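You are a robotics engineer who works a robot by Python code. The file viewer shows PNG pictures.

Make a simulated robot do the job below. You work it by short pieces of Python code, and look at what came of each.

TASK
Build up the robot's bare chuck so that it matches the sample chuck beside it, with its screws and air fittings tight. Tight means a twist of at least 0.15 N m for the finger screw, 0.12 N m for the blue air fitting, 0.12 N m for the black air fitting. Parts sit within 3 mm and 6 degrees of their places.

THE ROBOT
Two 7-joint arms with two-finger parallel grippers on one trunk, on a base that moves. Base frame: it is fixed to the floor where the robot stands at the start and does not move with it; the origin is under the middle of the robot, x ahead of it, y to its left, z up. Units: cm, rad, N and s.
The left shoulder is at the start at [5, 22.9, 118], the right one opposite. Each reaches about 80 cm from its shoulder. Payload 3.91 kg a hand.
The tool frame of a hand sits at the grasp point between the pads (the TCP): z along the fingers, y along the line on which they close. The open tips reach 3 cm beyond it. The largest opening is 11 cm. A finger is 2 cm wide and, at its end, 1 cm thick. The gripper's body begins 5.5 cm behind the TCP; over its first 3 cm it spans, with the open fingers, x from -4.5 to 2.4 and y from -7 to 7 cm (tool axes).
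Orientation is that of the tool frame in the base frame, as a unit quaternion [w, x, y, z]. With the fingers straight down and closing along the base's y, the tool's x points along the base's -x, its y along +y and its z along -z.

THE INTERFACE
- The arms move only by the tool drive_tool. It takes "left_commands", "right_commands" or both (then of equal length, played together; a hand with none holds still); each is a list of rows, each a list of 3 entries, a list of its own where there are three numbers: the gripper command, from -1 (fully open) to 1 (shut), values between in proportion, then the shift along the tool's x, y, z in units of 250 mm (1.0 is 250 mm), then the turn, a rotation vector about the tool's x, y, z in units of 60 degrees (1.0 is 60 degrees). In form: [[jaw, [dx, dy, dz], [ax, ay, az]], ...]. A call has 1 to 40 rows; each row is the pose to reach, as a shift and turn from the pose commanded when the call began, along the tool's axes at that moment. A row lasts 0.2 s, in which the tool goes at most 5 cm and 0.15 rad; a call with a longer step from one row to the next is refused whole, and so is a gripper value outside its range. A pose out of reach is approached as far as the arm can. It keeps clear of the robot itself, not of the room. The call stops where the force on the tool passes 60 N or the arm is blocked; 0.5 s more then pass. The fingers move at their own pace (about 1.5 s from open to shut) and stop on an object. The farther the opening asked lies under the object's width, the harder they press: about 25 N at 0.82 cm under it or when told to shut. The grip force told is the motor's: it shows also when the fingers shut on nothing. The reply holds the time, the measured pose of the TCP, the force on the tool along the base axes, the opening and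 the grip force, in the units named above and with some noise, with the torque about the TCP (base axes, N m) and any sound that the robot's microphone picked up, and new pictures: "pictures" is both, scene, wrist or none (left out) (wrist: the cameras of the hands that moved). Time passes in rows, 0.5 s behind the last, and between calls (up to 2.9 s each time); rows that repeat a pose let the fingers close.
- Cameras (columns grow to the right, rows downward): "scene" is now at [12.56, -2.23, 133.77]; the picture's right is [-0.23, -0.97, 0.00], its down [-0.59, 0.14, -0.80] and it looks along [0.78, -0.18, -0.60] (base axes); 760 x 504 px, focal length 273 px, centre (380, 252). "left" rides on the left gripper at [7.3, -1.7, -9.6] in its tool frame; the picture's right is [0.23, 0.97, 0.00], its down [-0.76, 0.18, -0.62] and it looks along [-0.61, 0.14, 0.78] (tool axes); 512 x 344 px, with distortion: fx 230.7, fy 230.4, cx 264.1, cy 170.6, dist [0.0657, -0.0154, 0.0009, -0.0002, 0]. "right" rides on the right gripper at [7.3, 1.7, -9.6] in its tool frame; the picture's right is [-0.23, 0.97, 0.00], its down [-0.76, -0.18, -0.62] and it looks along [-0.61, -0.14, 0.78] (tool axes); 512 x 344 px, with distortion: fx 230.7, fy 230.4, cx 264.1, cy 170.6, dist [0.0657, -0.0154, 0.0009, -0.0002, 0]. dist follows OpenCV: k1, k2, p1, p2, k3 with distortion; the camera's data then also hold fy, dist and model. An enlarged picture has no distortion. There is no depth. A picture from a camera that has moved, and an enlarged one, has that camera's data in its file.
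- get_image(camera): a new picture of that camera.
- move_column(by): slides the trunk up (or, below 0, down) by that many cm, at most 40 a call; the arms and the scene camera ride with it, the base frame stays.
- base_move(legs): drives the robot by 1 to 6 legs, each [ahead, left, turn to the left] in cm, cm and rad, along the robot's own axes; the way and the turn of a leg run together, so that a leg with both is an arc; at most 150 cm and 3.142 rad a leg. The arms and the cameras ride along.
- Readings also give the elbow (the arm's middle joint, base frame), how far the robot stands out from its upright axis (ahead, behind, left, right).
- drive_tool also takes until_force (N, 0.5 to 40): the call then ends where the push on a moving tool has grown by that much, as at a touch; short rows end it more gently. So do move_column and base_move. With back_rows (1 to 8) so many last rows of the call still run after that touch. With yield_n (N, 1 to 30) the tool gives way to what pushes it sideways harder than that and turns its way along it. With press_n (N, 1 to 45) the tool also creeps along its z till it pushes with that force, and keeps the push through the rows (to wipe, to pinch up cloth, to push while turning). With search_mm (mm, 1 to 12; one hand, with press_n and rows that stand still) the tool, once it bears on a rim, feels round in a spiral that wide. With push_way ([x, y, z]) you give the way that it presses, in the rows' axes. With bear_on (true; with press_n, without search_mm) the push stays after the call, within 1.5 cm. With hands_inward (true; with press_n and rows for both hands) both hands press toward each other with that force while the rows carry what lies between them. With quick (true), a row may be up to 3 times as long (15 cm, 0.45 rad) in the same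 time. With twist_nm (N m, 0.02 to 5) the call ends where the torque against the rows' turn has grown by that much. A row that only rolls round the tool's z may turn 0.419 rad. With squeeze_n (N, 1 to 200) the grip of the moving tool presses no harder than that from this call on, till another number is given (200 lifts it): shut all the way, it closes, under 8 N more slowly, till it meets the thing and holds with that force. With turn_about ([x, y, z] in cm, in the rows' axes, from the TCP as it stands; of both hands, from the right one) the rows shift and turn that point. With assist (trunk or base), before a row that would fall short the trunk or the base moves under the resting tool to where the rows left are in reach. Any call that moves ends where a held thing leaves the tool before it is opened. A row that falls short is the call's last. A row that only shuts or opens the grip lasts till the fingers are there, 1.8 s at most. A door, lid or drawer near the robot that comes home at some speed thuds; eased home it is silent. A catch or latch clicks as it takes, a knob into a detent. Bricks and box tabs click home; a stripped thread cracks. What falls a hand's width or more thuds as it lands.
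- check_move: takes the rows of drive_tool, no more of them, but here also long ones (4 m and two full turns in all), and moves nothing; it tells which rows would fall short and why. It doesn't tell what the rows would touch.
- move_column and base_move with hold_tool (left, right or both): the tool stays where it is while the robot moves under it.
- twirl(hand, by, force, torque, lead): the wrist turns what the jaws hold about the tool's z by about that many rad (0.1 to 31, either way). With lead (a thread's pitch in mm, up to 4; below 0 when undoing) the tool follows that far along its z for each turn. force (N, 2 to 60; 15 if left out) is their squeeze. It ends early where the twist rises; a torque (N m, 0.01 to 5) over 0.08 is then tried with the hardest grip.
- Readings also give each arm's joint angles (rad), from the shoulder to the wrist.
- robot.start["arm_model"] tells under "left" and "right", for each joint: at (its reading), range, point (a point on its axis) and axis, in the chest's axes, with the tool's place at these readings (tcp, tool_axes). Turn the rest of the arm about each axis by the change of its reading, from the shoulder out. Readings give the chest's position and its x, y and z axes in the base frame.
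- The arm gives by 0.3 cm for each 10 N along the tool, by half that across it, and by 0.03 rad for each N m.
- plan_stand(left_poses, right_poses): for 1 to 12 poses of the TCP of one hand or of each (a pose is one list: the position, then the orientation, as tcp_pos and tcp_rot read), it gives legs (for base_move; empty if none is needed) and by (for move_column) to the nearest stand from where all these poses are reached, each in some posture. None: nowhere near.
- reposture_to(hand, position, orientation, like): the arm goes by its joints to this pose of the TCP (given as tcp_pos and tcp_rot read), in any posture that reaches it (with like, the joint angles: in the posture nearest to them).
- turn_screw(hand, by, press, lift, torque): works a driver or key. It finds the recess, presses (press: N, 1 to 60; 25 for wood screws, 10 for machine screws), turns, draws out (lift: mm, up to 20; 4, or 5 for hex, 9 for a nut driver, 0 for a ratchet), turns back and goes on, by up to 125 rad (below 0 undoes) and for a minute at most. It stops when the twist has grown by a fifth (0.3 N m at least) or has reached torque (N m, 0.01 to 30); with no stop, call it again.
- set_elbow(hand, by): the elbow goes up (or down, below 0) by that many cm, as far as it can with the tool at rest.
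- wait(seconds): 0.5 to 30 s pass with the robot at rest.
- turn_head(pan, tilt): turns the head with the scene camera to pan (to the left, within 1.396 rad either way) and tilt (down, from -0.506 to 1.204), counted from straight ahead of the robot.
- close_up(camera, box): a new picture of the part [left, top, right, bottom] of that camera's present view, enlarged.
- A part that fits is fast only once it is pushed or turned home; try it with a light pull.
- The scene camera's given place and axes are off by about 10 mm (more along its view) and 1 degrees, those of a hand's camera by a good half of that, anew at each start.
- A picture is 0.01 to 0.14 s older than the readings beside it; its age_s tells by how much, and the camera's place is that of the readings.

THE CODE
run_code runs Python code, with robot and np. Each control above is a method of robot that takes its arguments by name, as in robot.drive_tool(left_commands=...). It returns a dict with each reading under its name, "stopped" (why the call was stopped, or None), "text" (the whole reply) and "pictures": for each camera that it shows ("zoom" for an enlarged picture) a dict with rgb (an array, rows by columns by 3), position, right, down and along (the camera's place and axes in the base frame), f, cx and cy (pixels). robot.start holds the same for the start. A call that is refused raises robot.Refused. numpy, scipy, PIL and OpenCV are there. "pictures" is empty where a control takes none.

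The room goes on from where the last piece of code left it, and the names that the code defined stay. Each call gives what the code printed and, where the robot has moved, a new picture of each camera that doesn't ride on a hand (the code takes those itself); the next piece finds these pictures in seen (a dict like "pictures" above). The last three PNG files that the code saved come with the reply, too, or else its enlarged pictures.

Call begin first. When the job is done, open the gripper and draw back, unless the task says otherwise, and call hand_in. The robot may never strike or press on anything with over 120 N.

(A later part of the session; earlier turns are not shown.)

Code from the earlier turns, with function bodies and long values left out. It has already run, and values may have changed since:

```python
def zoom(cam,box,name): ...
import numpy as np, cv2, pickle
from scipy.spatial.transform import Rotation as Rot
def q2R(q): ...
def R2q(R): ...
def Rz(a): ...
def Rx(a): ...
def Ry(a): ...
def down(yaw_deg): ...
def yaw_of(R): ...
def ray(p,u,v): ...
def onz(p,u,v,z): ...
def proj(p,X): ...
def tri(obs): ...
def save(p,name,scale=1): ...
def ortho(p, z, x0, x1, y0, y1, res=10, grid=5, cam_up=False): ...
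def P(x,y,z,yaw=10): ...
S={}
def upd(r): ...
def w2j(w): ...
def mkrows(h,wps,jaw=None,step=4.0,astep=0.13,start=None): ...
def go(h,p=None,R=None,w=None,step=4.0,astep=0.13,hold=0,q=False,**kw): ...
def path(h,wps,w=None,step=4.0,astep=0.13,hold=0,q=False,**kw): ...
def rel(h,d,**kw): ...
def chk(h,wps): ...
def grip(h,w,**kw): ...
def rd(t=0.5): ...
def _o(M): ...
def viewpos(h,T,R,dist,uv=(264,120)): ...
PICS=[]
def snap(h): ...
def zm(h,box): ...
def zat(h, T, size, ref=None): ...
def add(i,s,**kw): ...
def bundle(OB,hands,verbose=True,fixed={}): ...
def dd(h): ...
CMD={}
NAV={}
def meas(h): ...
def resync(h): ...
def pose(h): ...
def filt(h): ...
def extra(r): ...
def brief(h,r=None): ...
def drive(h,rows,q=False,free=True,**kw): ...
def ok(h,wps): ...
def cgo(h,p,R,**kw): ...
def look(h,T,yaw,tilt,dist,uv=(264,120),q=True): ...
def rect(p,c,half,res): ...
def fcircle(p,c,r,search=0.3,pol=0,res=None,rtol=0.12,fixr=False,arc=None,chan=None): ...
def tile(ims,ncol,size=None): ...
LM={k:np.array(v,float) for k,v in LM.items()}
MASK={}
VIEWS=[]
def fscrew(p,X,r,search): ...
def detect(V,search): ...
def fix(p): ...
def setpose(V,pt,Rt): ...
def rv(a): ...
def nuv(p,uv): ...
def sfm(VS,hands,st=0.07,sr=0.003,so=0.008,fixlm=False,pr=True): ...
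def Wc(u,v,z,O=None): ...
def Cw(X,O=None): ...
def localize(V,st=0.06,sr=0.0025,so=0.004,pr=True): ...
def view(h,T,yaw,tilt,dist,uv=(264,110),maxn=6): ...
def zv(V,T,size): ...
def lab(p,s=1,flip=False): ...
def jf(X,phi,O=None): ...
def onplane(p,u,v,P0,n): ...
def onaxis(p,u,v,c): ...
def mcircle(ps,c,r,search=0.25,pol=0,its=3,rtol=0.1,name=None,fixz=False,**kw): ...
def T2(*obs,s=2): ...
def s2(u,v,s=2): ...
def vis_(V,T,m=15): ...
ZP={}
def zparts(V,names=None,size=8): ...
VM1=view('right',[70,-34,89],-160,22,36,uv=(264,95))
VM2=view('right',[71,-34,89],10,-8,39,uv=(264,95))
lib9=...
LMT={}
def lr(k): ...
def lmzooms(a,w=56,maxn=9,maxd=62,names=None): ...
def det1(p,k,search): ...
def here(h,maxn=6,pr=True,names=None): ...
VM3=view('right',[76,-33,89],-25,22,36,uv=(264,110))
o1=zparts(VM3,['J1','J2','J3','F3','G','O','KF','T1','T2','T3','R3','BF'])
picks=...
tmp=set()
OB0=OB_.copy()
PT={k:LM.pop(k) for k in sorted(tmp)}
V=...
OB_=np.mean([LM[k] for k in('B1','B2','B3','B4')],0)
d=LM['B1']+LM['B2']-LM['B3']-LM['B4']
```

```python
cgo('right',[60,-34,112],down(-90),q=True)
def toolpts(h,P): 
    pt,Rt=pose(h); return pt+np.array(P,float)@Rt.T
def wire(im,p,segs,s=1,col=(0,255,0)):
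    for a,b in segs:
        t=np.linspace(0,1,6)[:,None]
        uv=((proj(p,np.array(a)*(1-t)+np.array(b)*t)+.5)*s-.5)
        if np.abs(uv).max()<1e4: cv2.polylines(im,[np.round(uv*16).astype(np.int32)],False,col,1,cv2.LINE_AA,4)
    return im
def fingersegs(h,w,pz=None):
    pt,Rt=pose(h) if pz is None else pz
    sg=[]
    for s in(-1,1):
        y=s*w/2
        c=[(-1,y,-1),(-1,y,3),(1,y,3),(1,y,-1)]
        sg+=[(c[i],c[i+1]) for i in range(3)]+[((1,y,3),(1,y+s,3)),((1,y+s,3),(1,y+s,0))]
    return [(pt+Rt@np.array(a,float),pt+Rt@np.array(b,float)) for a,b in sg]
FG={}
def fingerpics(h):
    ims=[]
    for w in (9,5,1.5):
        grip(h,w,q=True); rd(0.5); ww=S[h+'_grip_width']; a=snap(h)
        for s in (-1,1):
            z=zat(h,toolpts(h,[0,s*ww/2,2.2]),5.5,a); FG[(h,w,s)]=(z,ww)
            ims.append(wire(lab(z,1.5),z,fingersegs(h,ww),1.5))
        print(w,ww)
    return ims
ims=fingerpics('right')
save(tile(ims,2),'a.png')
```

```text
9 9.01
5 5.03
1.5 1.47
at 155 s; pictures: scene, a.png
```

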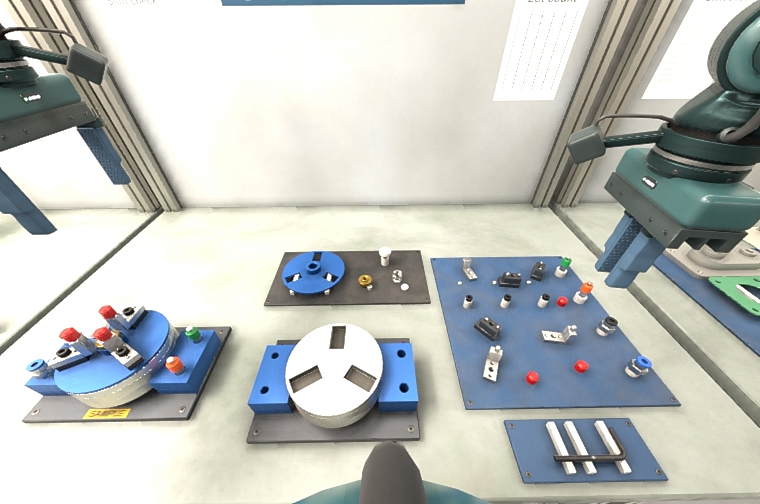

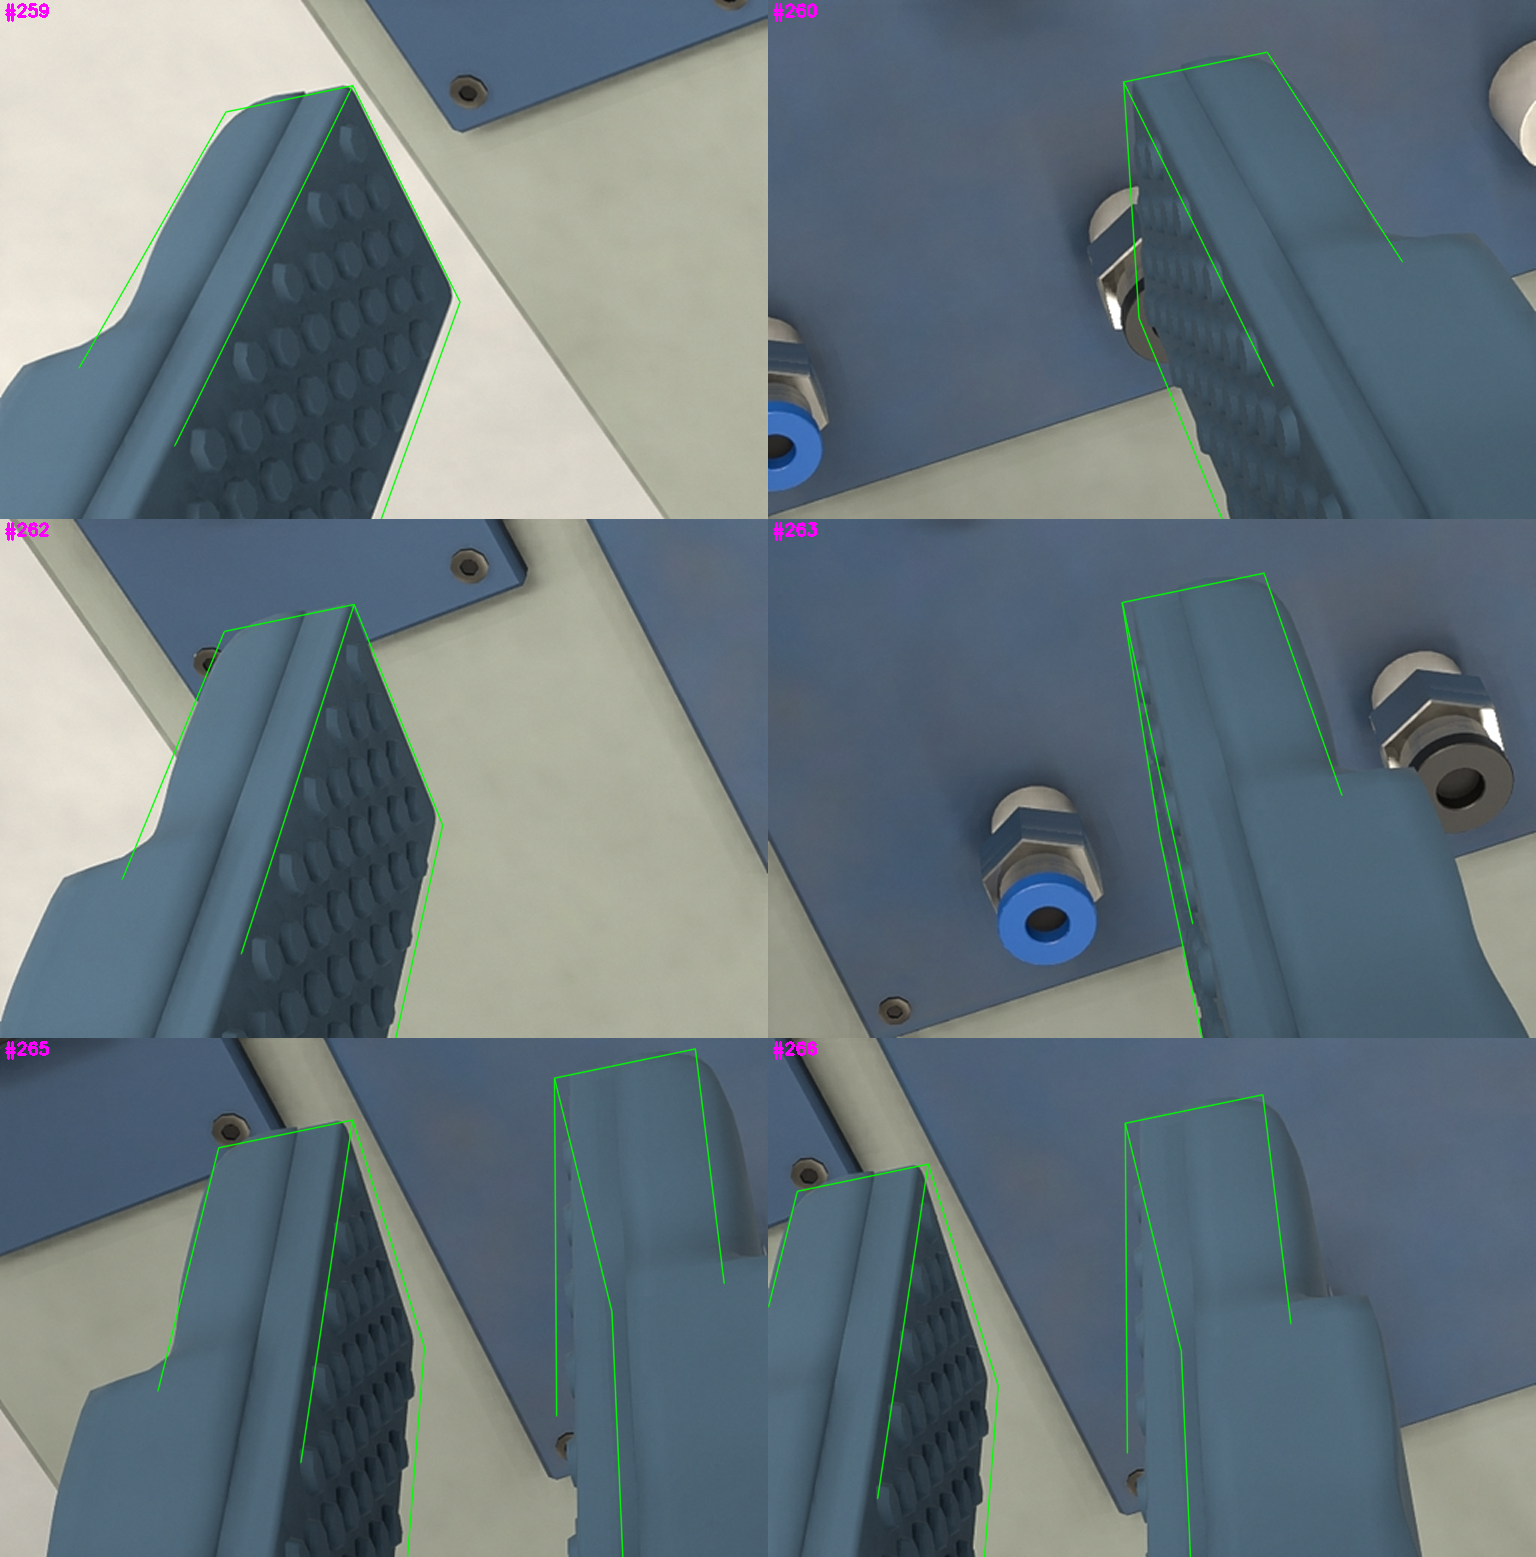

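```python
TH=np.radians(9.3)
vs=[]
for nm,ps,uv,r in [('hg',[180,191],(2.6,-9.8),0.6),('ho',[191],(-2.6,-9.8),0.6),('hk',[181,190],(2.6,9.8),0.5),('hb',[181,190],(-2.6,9.8),0.5)]:
    c,rr,v=mcircle([PICS[i] for i in ps],Wc(*uv,92.36),r,search=0.08,pol=1,rtol=0.07,name=nm); vs+=v; print(Cw(c))
c,rr,v=mcircle([PICS[198],PICS[205]],onz(PICS[198],*s2(751,521),88.9),0.65,name='peg5',fixz=True) if False else (0,0,[])
c,rr,v=mcircle([PICS[212],PICS[226]],PT['p2'],0.22,pol=-1,name='p2');vs+=v
save(tile(vs,5,250),'a.png')
lib10=r'''
def boxpts(x0,x1,y0,y1,z0,z1): return np.array([(x,y,z) for x in(x0,x1) for y in(y0,y1) for z in(z0,z1)],float)
BODY={'right':np.array([(0,688),(80,590),(140,505),(200,480),(330,452),(760,388),(860,378),(955,480),(975,530),(1024,580),(1024,688)])//2,
      'left':(np.array([(0,300),(75,300),(160,312),(555,368),(680,378),(768,490),(768,516),(0,516)])/1.5).astype(int)}
def mkmask(a):
    h=a['hand'];w=S[h+'_grip_width'];pt,Rt=a['tcp']
    m=np.zeros((344,512),np.uint8);cv2.fillPoly(m,[BODY[h].astype(np.int32)],1)
    for s in(-1,1):
        for B in(boxpts(-1,1,s*w/2,s*(w/2+1.1),0.3,3),boxpts(-1.1,1.1,s*w/2,s*(w/2+1.8),-4.5,0.3)):
            uv=proj(a,pt+B@Rt.T).clip(-2000,2000).astype(np.int32);cv2.fillConvexPoly(m,cv2.convexHull(uv),1)
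    MASK[h]=cv2.dilate(m,np.ones((5,5),np.uint8))
def here(h,maxn=6,pr=True,names=None):
    a=snap(h);mkmask(a);V=lmzooms(a,maxn=maxn,names=names);localize(V,pr=pr);return V
def toolpts(h,P): 
    pt,Rt=pose(h); return pt+np.array(P,float)@Rt.T
def wire(im,p,segs,s=1,col=(0,255,0)):
    for a,b in segs:
        t=np.linspace(0,1,4)[:,None]
        uv=((proj(p,np.array(a)*(1-t)+np.array(b)*t)+.5)*s-.5)
        if np.abs(uv).max()<1e4: cv2.polylines(im,[np.round(uv*16).astype(np.int32)],False,col,1,cv2.LINE_AA,4)
    return im
def circsegs(c,r,R=None,n=36):
    t=np.linspace(0,2*np.pi,n+1);P=np.stack([r*np.cos(t),r*np.sin(t),0*t],1)
    if R is not None: P=P@R.T
    P=P+np.array(c,float); return [(P[i],P[i+1]) for i in range(n)]
def boxsegs(o,R,x0,x1,y0,y1,z0,z1):
    P=np.array(o,float)+boxpts(x0,x1,y0,y1,z0,z1)@R.T
    return [(P[i],P[j]) for i in range(8) for j in range(i+1,8) if (i^j) in(1,2,4)]
'''
open('lib.py','a').write(lib10); exec(lib10)
cgo('right',Wc(0,-9.8,104),down(-170),q=True,hold=1)
V=here('right'); t0=V['true'][0]; c0=V['cmd'][0]
for d in [(0.05,0,0),(0,0.05,0),(0.1,-0.1,0),(0,0,-1),(0,0,-2),(-0.03,0.03,0),(0,0,3)]:
    rel('right',d,q=True,hold=1,step=1.0,free=False); V=here('right',maxn=4,pr=False)
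    print(d,list(V['obs']),'true move mm',((V['true'][0]-t0)*10).round(2),'true-cmd',((V['true'][0]-V['cmd'][0])*10).round(2),'meas-true',((V['meas'][0]-V['true'][0])*10).round(2),(V['sd'][:3]*10).round(2),S['chest position']); t0=V['true'][0]
save(V['a'],'b.png',1.5)
```

```text
hg [ 56.353 -10.507  92.344] r [np.float64(0.626), np.float64(0.625)] inl [np.float64(1.0), np.float64(0.88)] e [0.013 0.013]
[ 2.594 -9.792 92.344]
ho [ 51.222 -11.35   92.36 ] r [np.float64(0.627)] inl [np.float64(0.85)] e [0.]
[-2.605 -9.794 92.36 ]
hk [53.198  8.842 92.33 ] r [np.float64(0.507), np.float64(0.506)] inl [np.float64(1.0), np.float64(1.0)] e [0.001 0.001]
[ 2.608  9.813 92.33 ]
hb [48.059  7.998 92.339] r [np.float64(0.508), np.float64(0.505)] inl [np.float64(0.99), np.float64(1.0)] e [0.006 0.006]
[-2.6    9.811 92.339]
p2 [ 78.001 -28.925  88.963] r [np.float64(0.237), np.float64(0.226)] inl [np.float64(0.47), np.float64(0.6)] e [0.011 0.011]
loc right ['M1', 'K2', 'B2', 'K1', 'S4'] true-cmd mm [-0.16 -0.24 -0.43] deg [-0.25  0.03 -0.22] sd [0.1  0.09 0.04] max 0.04
(0.05, 0, 0) ['M1', 'K2', 'B2', 'K1'] true move mm [1.08 0.25 0.31] true-cmd [ 0.42  0.01 -0.13] meas-true [ 0.05 -0.   -0.12] [0.21 0.21 0.06] [20.83, -12.93, 117.78]
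(0, 0.05, 0) ['M1', 'K2', 'B2', 'K1'] true move mm [ 0.04  0.81 -0.06] true-cmd [ 0.47  0.32 -0.18] meas-true [-0.69 -0.21  0.23] [0.21 0.21 0.06] [20.83, -12.93, 117.78]
(0.1, -0.1, 0) ['M1', 'K2', 'B2', 'K1'] true move mm [ 0.3  -1.03 -0.11] true-cmd [-0.24  0.28 -0.3 ] meas-true [1.31 0.22 0.05] [0.21 0.21 0.06] [20.83, -12.94, 117.78]
(0, 0, -1) ['M1', 'K2', 'B2', 'K1'] true move mm [-0.15  0.35 -9.52] true-cmd [-0.39  0.64  0.18] meas-true [-0.04  0.47  0.17] [0.19 0.2  0.06] [20.84, -12.93, 117.78]
(0, 0, -2) ['B3', 'M1', 'K2', 'B2'] true move mm [  0.58   1.05 -19.83] true-cmd [0.19 1.68 0.35] meas-true [-0.52 -0.47 -0.5 ] [0.24 0.08 0.04] [20.84, -12.94, 117.78]
(-0.03, 0.03, 0) ['B3', 'M1', 'K2', 'B2'] true move mm [-0.16  0.02  0.12] true-cmd [0.33 1.41 0.47] meas-true [-0.56 -0.6  -0.42] [0.24 0.08 0.04] [20.83, -12.93, 117.78]
(0, 0, 3) ['M1', 'K2', 'B2', 'K1'] true move mm [ 0.05 -0.61 29.5 ] true-cmd [ 0.39  0.8  -0.03] meas-true [-0.01  0.01  0.18] [0.21 0.21 0.06] [20.82, -12.94, 117.78]
at 162 s; pictures: scene, a.png, b.png
```

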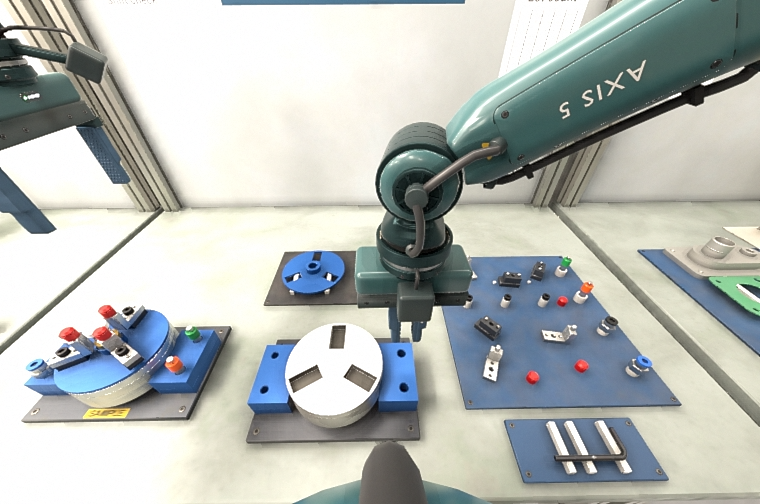

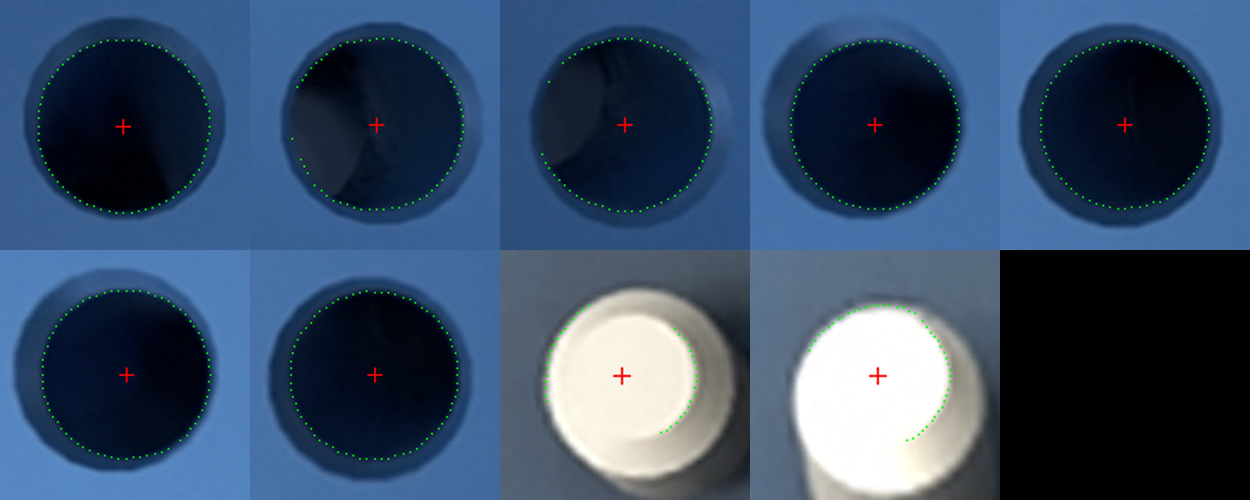

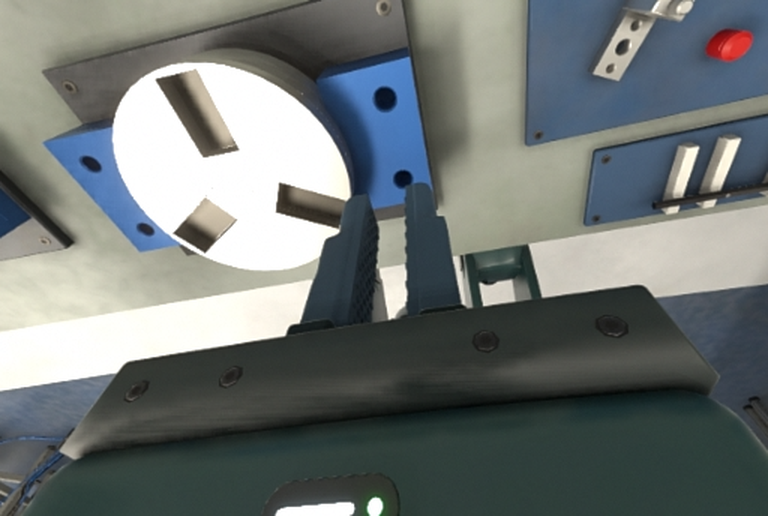

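```python
for k,uv,r in [('hg',(2.6,-9.8),0.625),('ho',(-2.6,-9.8),0.625),('hk',(2.6,9.8),0.507),('hb',(-2.6,9.8),0.507)]:
    LM[k]=Wc(*uv,92.345);LMT[k]=(r,1)
def show_circ(p,c,lst,s=2):
    im=lab(p,s)
    for r,z in lst: wire(im,p,circsegs([c[0],c[1],z],r),s)
    return im
ims=[show_circ(PICS[235],PT['g'],[(0.9,88.46),(0.9,90.0),(0.6,90.0),(0.8,91.55),(0.8,92.85),(0.6,93.05),(0.35,93.6)]),
show_circ(PICS[237],PT['kf'],[(0.75,88.46),(1.1,89.7),(1.1,90.55),(0.9,91.9),(0.39,91.9)]),
show_circ(PICS[231],PT['t2'],[(0.7,88.46),(0.7,90.3),(0.65,90.3),(0.65,91.1)]),
show_circ(PICS[234],PT['r3'],[(0.75,88.46),(0.75,89.8),(0.5,90.06)])]
save(tile(ims,2),'a.png')
```

```text
at 162 s; pictures: none, as the robot has not moved
```

View /workdir/runs/start0/a.png

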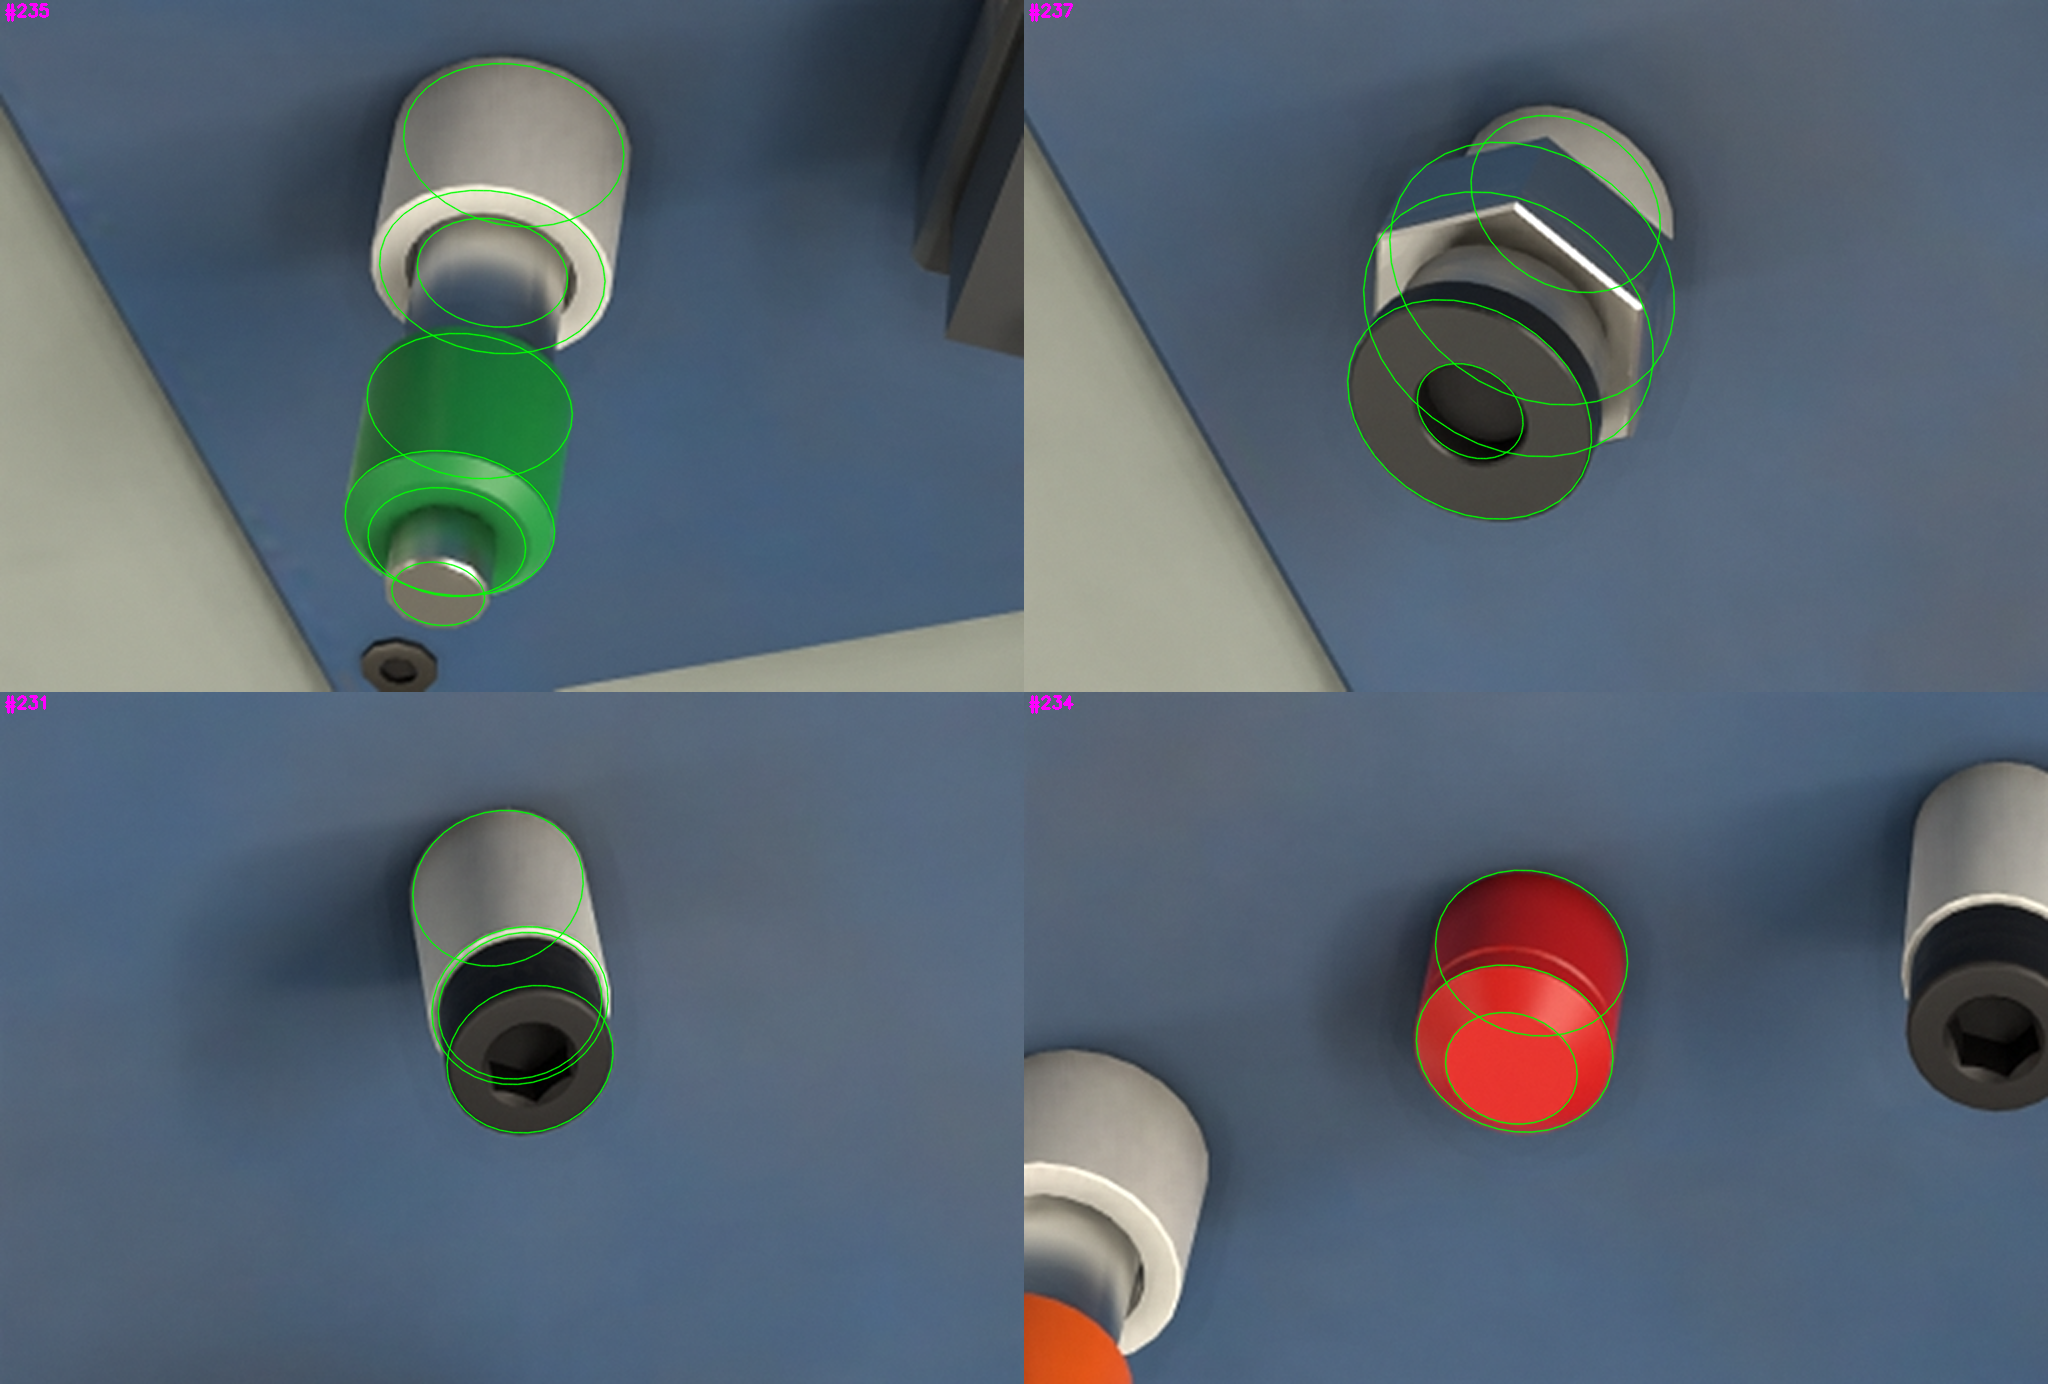

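```python
vs=[];RC={}
for k,Z,r,c in [('t1','T1',0.64,PT['t1']),('t2','T2',0.64,PT['t2']),('t3','T3',0.64,PT['t3']),('r2','R2',0.5,PT['r2']),('r3','R3',0.5,PT['r3']),('kf','KF',0.89,PT['kf']),('bf','BF',0.89,PT['bf']),('g','G',0.38,PT['g']),('o','O',0.38,PT['o'])]:
    c,rr,v=mcircle(ZP[Z],c,r,search=0.1,rtol=0.07,name=k); vs+=v; RC[k]=(c,rr)
c,rr,v=mcircle(ZP['R1'],onz(PICS[218],236,188,90.06),0.5,search=0.1,rtol=0.07,name='r1',fixz=True); vs+=v; RC['r1']=(c,rr)
save(tile(vs,8,190),'a.png'); _=snap('right')
```

```text
t1 [ 70.876 -22.511  91.142] r [np.float64(0.632), np.float64(0.636), np.float64(0.634)] inl [np.float64(0.96), np.float64(0.96), np.float64(0.94)] e [0.006 0.012 0.007]
t2 [ 72.088 -29.912  91.142] r [np.float64(0.632), np.float64(0.639), np.float64(0.652)] inl [np.float64(0.92), np.float64(0.96), np.float64(0.93)] e [0.018 0.014 0.007]
t3 [ 73.27  -37.318  91.152] r [np.float64(0.659), np.float64(0.639), np.float64(0.628)] inl [np.float64(0.92), np.float64(0.96), np.float64(0.86)] e [0.005 0.004 0.   ]
r2 [ 60.188 -39.398  90.077] r [np.float64(0.498), np.float64(0.498)] inl [np.float64(0.97), np.float64(0.99)] e [0.006 0.006]
r3 [ 74.008 -41.166  90.056] r [np.float64(0.5), np.float64(0.498), np.float64(0.499)] inl [np.float64(1.0), np.float64(0.99), np.float64(0.97)] e [0.005 0.005 0.004]
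kf [ 68.169 -46.266  91.924] r [np.float64(0.898), np.float64(0.901)] inl [np.float64(0.93), np.float64(0.96)] e [0.001 0.001]
bf [ 60.763 -47.463  91.948] r [np.float64(0.896), np.float64(0.888), np.float64(0.898)] inl [np.float64(0.9), np.float64(0.92), np.float64(0.97)] e [0.01  0.009 0.006]
g [ 82.974 -43.854  93.58 ] r [np.float64(0.396), np.float64(0.388)] inl [np.float64(0.94), np.float64(0.83)] e [0.004 0.004]
o [ 75.565 -45.048  93.609] r [np.float64(0.381), np.float64(0.391), np.float64(0.387)] inl [np.float64(0.81), np.float64(0.92), np.float64(0.78)] e [0.017 0.018 0.007]
r1 [ 57.098 -31.098  90.06 ] r [np.float64(0.499)] inl [np.float64(1.0)] e [0.]
at 162 s; pictures: a.png
```

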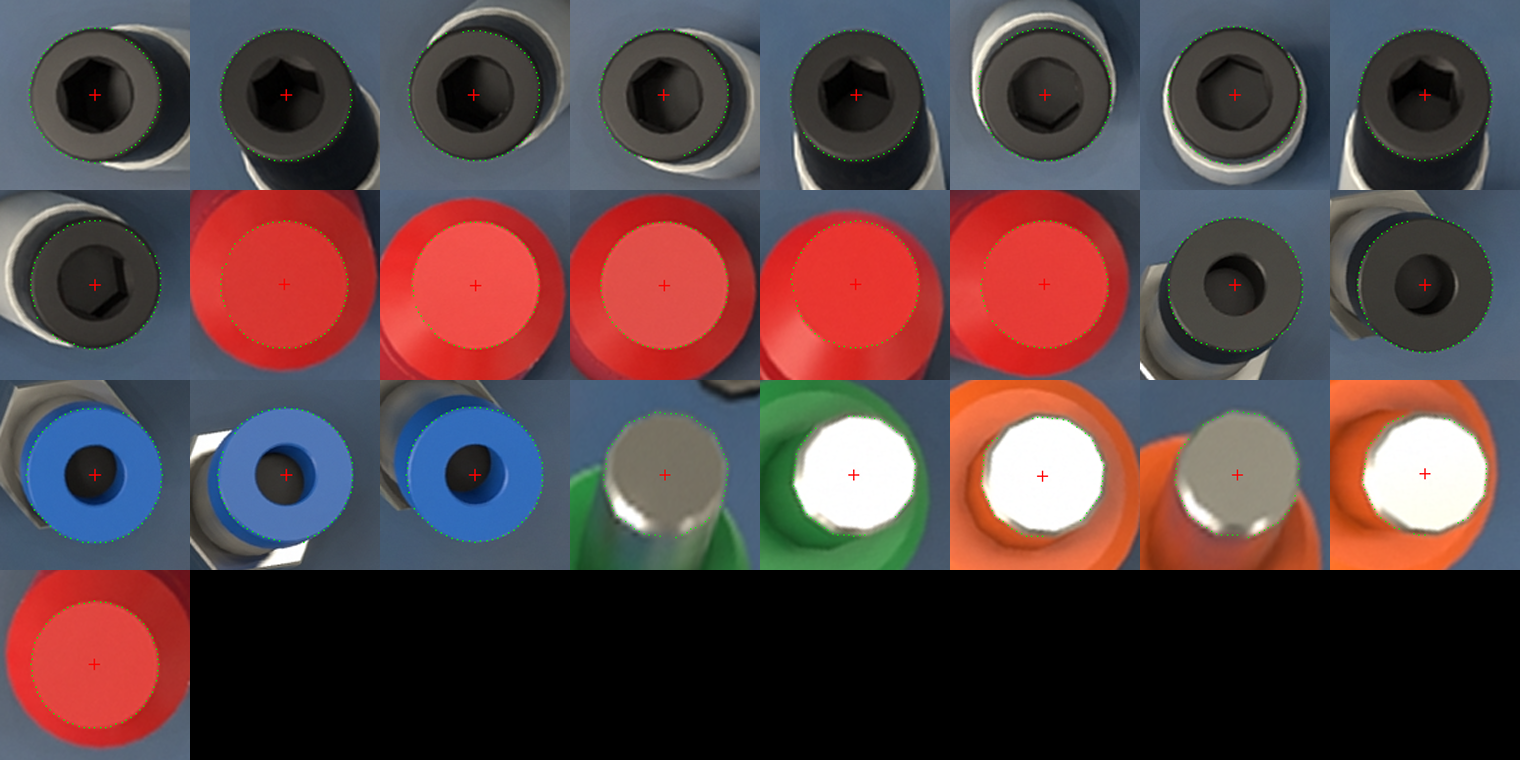

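```python
for k,(c,rr) in RC.items(): LM[k]=c.copy();LMT[k]=(rr,0)
lib11=r'''
def adopt(V):
    h=V['hand'];CMD[h]=(V['true'][0].copy(),V['true'][1].copy());NAV[h]=20
def servo(h,p,R,tol=0.03,ztol=0.08,maxit=4,maxn=5,pr=True,off=None,names=None):
    """bring the tool point `off` (tool axes) to p"""
    p=np.array(p,float);off=np.zeros(3) if off is None else np.array(off,float)
    for it in range(maxit+1):
        V=here(h,maxn=maxn,pr=False,names=names)
        pt,Rt=V['true'];e=p-(pt+Rt@off);er=np.degrees(Rot.from_matrix(R@Rt.T).as_rotvec())
        if pr: print(' servo',list(V['obs']),'err mm',(e*10).round(2),'deg',er.round(2),'sd',(V['sd'][:3]*10).round(2))
        if len(V['obs'])>=1: adopt(V)
        if (np.linalg.norm(e[:2])<tol and abs(e[2])<ztol and np.abs(er).max()<0.45) or it==maxit: break
        if np.linalg.norm(e)>1.0: raise Exception('servo error too large')
        Rn=R if np.abs(er).max()>0.25 else Rt
        go(h,p-Rn@off,Rn,q=True,hold=1,step=1.0,free=False)
    return V
def travel(h,p,R,w=None,zs=106):
    p0,R0_=pose(h);p=np.array(p,float)
    if p0[2]<zs-0.3: cgo(h,[p0[0],p0[1],zs],R0_,q=True,step=3)
    p0,R0_=pose(h)
    y0=YAW(h);y1=unwrap(h,yaw_of(R))
    wps=[]
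    if abs(y1-y0)>120:
        wps.append(((p0+[p[0],p[1],max(zs,p[2])])/2,down((y0+y1)/2)))
    wps.append(([p[0],p[1],max(zs,p[2])],R))
    if not ok(h,wps): raise Exception('unreachable')
    rows=mkrows(h,wps,None if w is None else w2j(w),3.5,0.14)
    if len(rows)>40:
        path(h,wps[:1],w=w,step=3.5,astep=0.14,q=True); path(h,wps[1:],w=w,step=3.5,astep=0.14,q=True)
    else: drive(h,rows,q=True)
    if p[2]<zs-0.01: cgo(h,p,R,q=True,step=2.5,hold=1)
def unwrap(h,y):
    c=-140 if h=='right' else 150
    return (y-c+180)%360-180+c
def YAW(h): return unwrap(h,yaw_of(pose(h)[1]))
'''
open('lib.py','a').write(lib11); exec(lib11)
c=LM['g'];R=down(-170)
travel('right',[c[0],c[1],97.5],R,w=3.4)
V=servo('right',[c[0],c[1],97.5],R,tol=0.08,ztol=0.2)
go('right',[c[0],c[1],94.7],R,step=1.0,q=True,hold=1,free=False,until_force=5)
V=servo('right',[c[0],c[1],94.7],R)
z=zv(V,[c[0],c[1],92],8); save(show_circ(z,c,[(0.8,91.55),(0.8,92.85),(0.39,93.58)]),'a.png'); save(V['a'],'b.png')
```

```text
servo ['g', 'M3', 'o', 'r3', 't2'] err mm [-0.07  0.18  1.83] deg [ 0.2  -0.32  0.14] sd [0.06 0.04 0.07]
 servo ['g', 'M3', 'r3', 't1'] err mm [-0.72 -0.41 -0.11] deg [-0.41  0.11  0.14] sd [0.04 0.03 0.07]
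 servo ['g', 'M3', 'r3', 't1'] err mm [ 0.38 -0.76 -0.07] deg [ 0.07  0.2  -0.38] sd [0.04 0.03 0.07]
 servo ['g', 'M3', 'r3', 't1'] err mm [ 0.07  0.31 -0.1 ] deg [ 0.16 -0.26  0.09] sd [0.04 0.03 0.07]
 servo ['g', 'M3', 'r3', 't1'] err mm [ 0.5  -0.73 -0.05] deg [0.06 0.18 0.1 ] sd [0.04 0.03 0.07]
 servo ['g', 'M3', 'r3', 't1'] err mm [-0.56  0.29 -0.21] deg [0.09 0.2  0.11] sd [0.04 0.03 0.07]
at 171 s; pictures: scene, a.png, b.png
```

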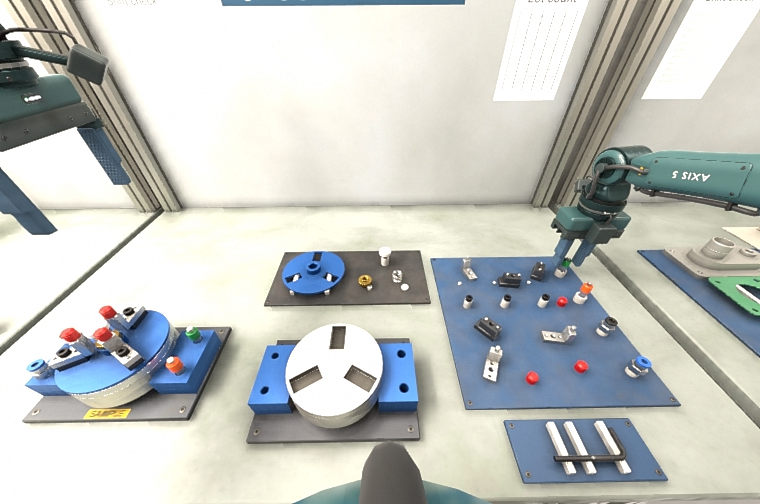

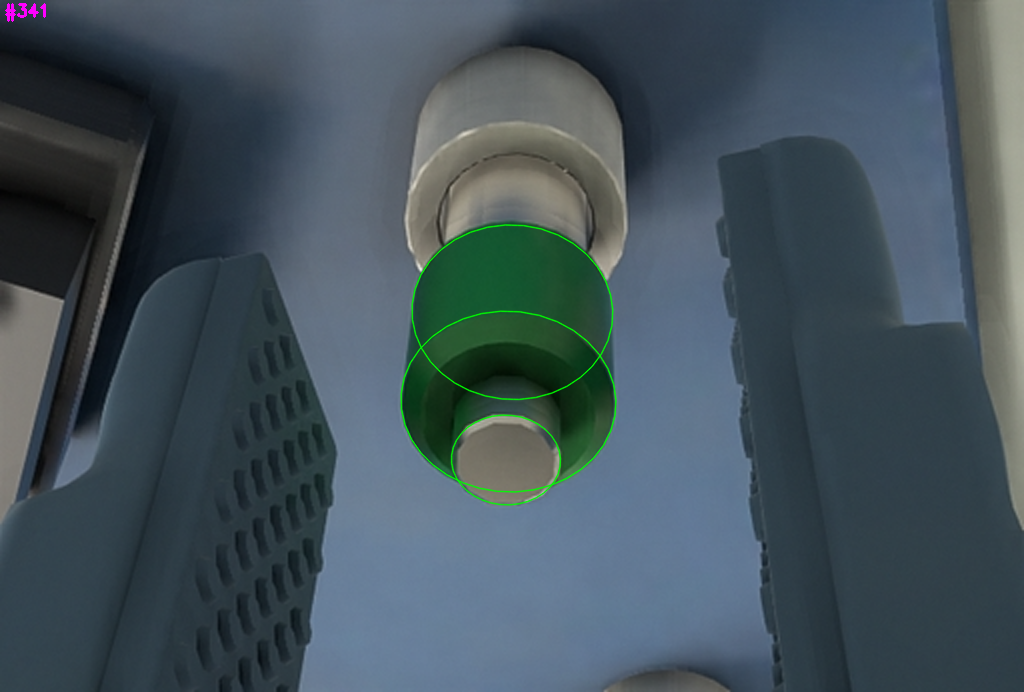

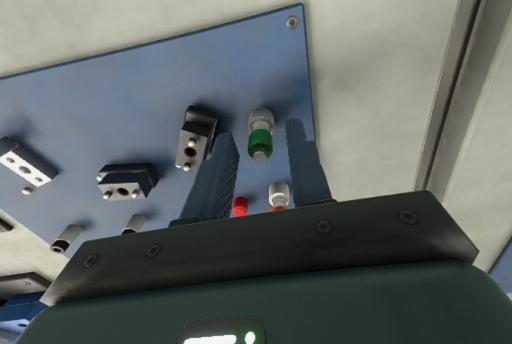

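```python
lib12=r'''
def servo(h,p,R,tol=0.035,ztol=0.1,maxit=5,maxn=4,pr=True,off=None,names=None):
    p=np.array(p,float);off=np.zeros(3) if off is None else np.array(off,float)
    for it in range(maxit+1):
        V=here(h,maxn=maxn,pr=False,names=names)
        pt,Rt=V['true'];e=p-(pt+Rt@off);er=np.degrees(Rot.from_matrix(R@Rt.T).as_rotvec())
        if pr: print(' servo',list(V['obs']),'err mm',(e*10).round(2),'deg',er.round(2),'sd',(V['sd'][:3]*10).round(2))
        if len(V['obs'])>=1: adopt(V)
        if (np.linalg.norm(e[:2])<tol and abs(e[2])<ztol and np.abs(er).max()<0.5) or it==maxit: break
        if np.linalg.norm(e)>1.0: raise Exception('servo error too large')
        g=np.where(np.abs(e)>0.12,(np.abs(e)-0.04)/(np.abs(e)+1e-9),0.6)
        Rn=rv(np.radians(er)*np.where(np.abs(er)>0.5,0.85,0.5))@Rt
        go(h,pt+Rt@off+g*e-Rn@off,Rn,q=True,hold=1,step=1.0,free=False)
    return V
def totool(V,X): pt,Rt=V['true']; return Rt.T@(np.array(X,float)-pt)
def fromtool(V,x): pt,Rt=V['true']; return pt+Rt@np.array(x,float)
def unmark(k): LM.pop(k,None); LMT.pop(k,None)
def heldcirc(V,x,r,size=6,search=0.25,**kw):
    X=fromtool(V,x);z=zv(V,X,size)
    o=fcircle(z,X,r,search,0,res=min(160,50/r),rtol=0.07,**kw)
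    if o is None: print('no circle'); return None,z
    print(' held',totool(V,o['X']).round(3),'r %.3f inl %.2f'%(o['r'],o['inl']))
    return totool(V,o['X']),z
def show_circ(p,c,lst,s=2):
    im=lab(p,s)
    for r,z in lst: wire(im,p,circsegs([c[0],c[1],z],r),s)
    return im
'''
open('lib.py','a').write(lib12); exec(lib12)
cg=LM['g'].copy();unmark('g')
x0=totool(V,cg);print(x0)
grip('right',0,squeeze_n=25)
V=here('right',maxn=4);adopt(V)
x1,z1=heldcirc(V,totool(V,cg),0.39)
rel('right',[0,0,3],step=0.6,free=False,until_force=12)
V=here('right',maxn=4)
x2,z2=heldcirc(V,x1,0.39)
save(tile([z1,z2],2),'a.png')
```

```text
[-0.054 -0.041  1.141]
right p=[ 83.06 -43.79  94.81] cmd=[ 83.03 -43.88  94.72] yaw=-169.9 tilt=[-0.2 -0.6] F=[-0.1, 0.1, 0.2] T=[0.01, -0.01, -0.02] w=1.48 g=25.7 stop=None
loc right ['M3', 't1'] true-cmd mm [0.01 0.16 0.18] deg [-0.05 -0.02  0.03] sd [0.12 0.14 0.41] max 0.00
 held [-0.079  0.006  1.159] r 0.392 inl 0.89
right p=[ 83.   -43.97  97.86] cmd=[ 83.03 -43.87  97.74] yaw=-169.9 tilt=[-0.2 -0.6] F=[-0.5, 0.2, -0.3] T=[-0.02, 0.02, -0.02] w=1.48 g=24.5 stop=None
loc right ['M3', 't2', 't1', 'C4'] true-cmd mm [ 0.61 -1.66  0.62] deg [ 0.06 -0.08 -0.03] sd [0.14 0.05 0.19] max 0.12
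 held [-0.078  0.011  1.159] r 0.392 inl 0.83
at 173 s; pictures: scene, a.png
```

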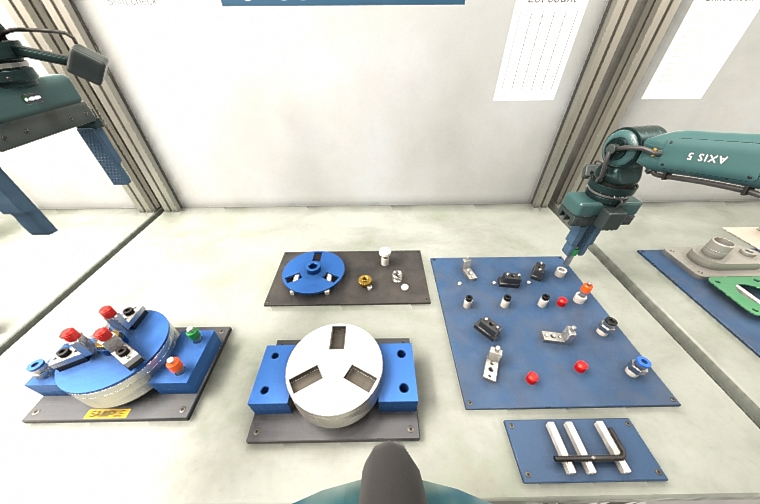

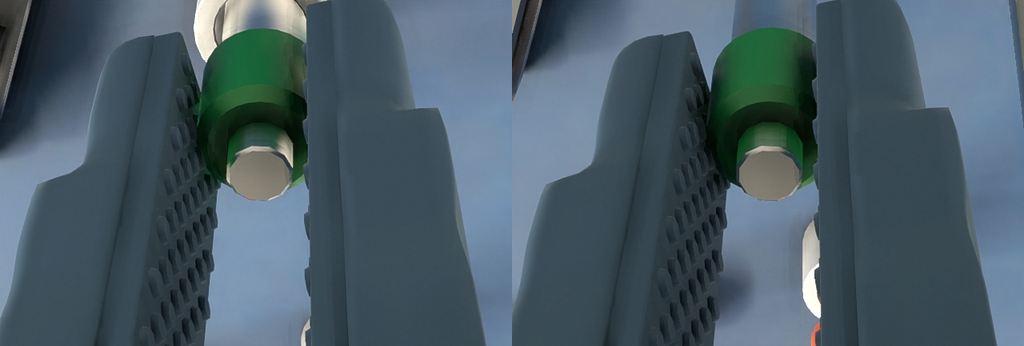

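```python
off=np.array([-0.065,0.01,6.28]);R=down(-170)
tg=Wc(2.6,-9.8,92.46)
travel('right',tg+[0,0,1.5]-R@off,R,zs=104)
unmark('hg')
V=servo('right',tg+[0,0,1.5],R,off=off,tol=0.1,ztol=0.2)
go('right',tg+[0,0,0.3]-R@off,R,q=True,hold=1,step=0.7,free=False,until_force=4)
V=servo('right',tg+[0,0,0.3],R,off=off)
z=zv(V,tg+[0,0,1],7);im=lab(z,2)
wire(im,z,circsegs(fromtool(V,off),0.6),2);wire(im,z,circsegs(tg,0.73),2,(255,0,0));save(im,'a.png')
sc=snap('scene');zs=zat('scene',tg+[0,0,2],14,sc);save(zs,'b.png')
```

```text
big tracking error [ 0.088 -0.356  0.28 ]
 servo ['B3', 'M1', 'hk', 'K2'] err mm [ 0.6  -1.22  2.04] deg [-0.16  0.05  0.05] sd [0.21 0.07 0.11]
 servo ['B3', 'M1', 'hk', 'K2'] err mm [ 0.27 -0.18  0.23] deg [-0.2   0.05  0.06] sd [0.21 0.07 0.11]
 servo ['B3', 'M1', 'hk', 'K2'] err mm [0.12 0.07 0.53] deg [0.33 0.   0.  ] sd [0.19 0.06 0.11]
at 180 s; pictures: scene, a.png, b.png
```

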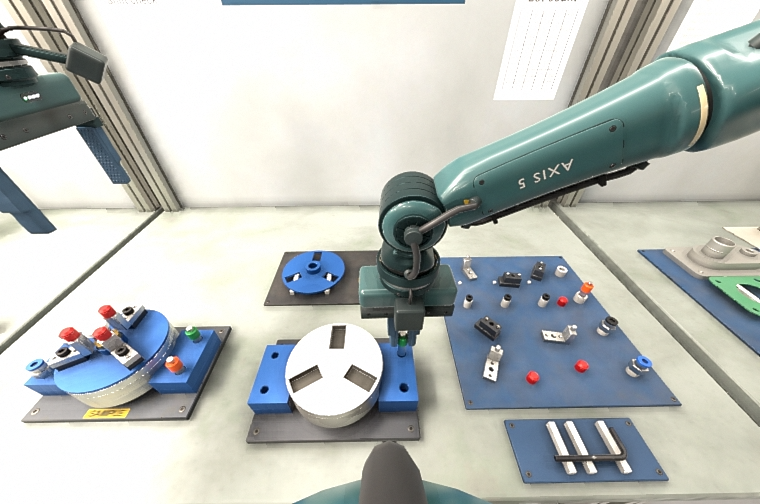

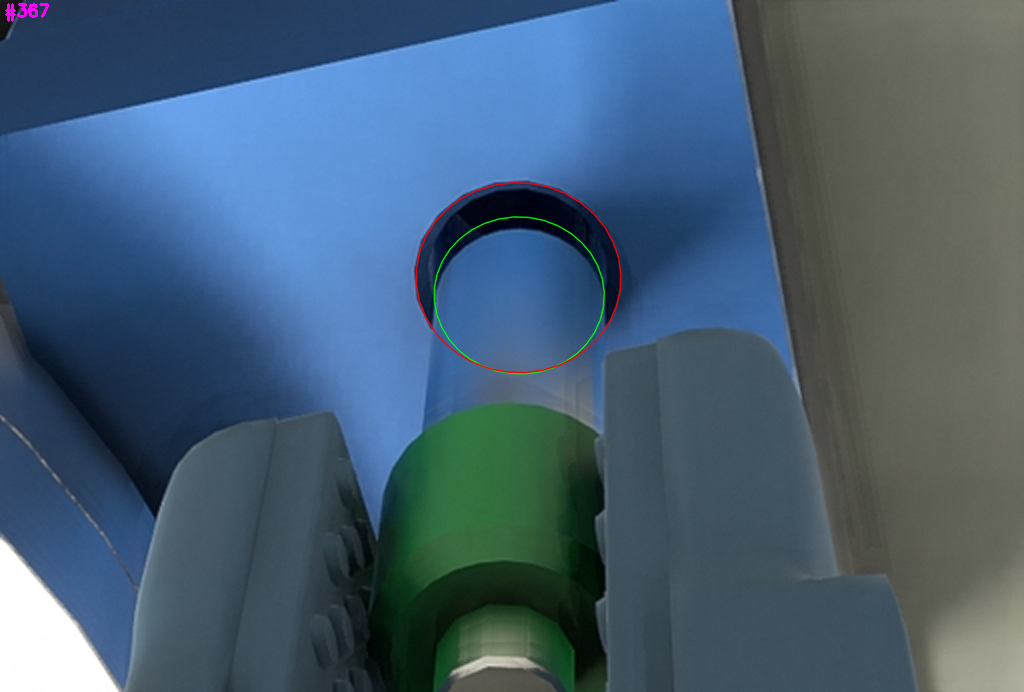

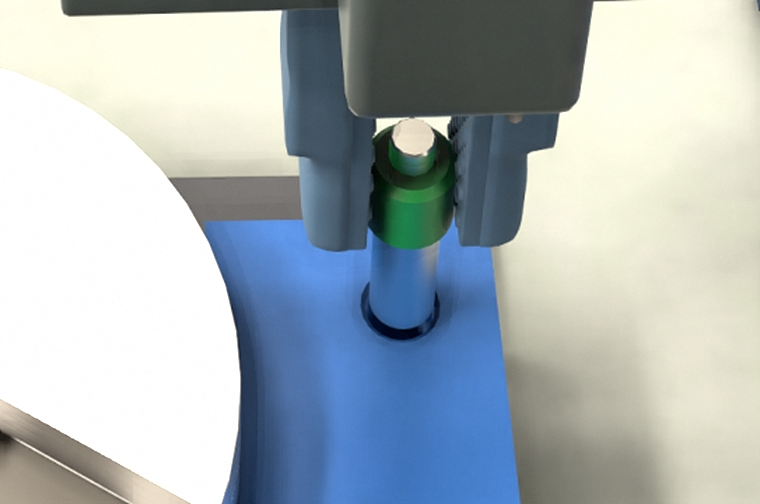

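```python
r=rel('right',[0,0,-2.7],step=0.2,free=False,until_force=6)
V=here('right',maxn=4)
x3,z=heldcirc(V,x2,0.39);print('top',Cw(fromtool(V,x3)))
save(z,'a.png')
```

```text
right p=[ 56.33 -10.45  96.76] cmd=[ 56.33 -10.45  96.76] yaw=-170.1 tilt=[-0.3 -0.4] F=[1.5, -2.0, 1.1] T=[-0.1, -0.12, 0.02] w=1.48 g=25.5 stop=stopped in row 14 (right hand): the force on the tool changed by as much as was asked; the commanded pose now lies on the row's line, as far along as the tool got | stopped in row 14 (right hand): the force on the tool changed by as much as was asked; the commanded pose now lies on the row's line, as far along as the tool got
loc right ['B3', 'M1', 'hk', 'K2'] true-cmd mm [0.45 0.45 0.2 ] deg [-0.11 -0.01  0.05] sd [0.14 0.05 0.11] max 0.01
 held [-0.074  0.01   1.159] r 0.391 inl 0.86
top [ 2.565 -9.715 95.621]
at 183 s; pictures: scene, a.png
```

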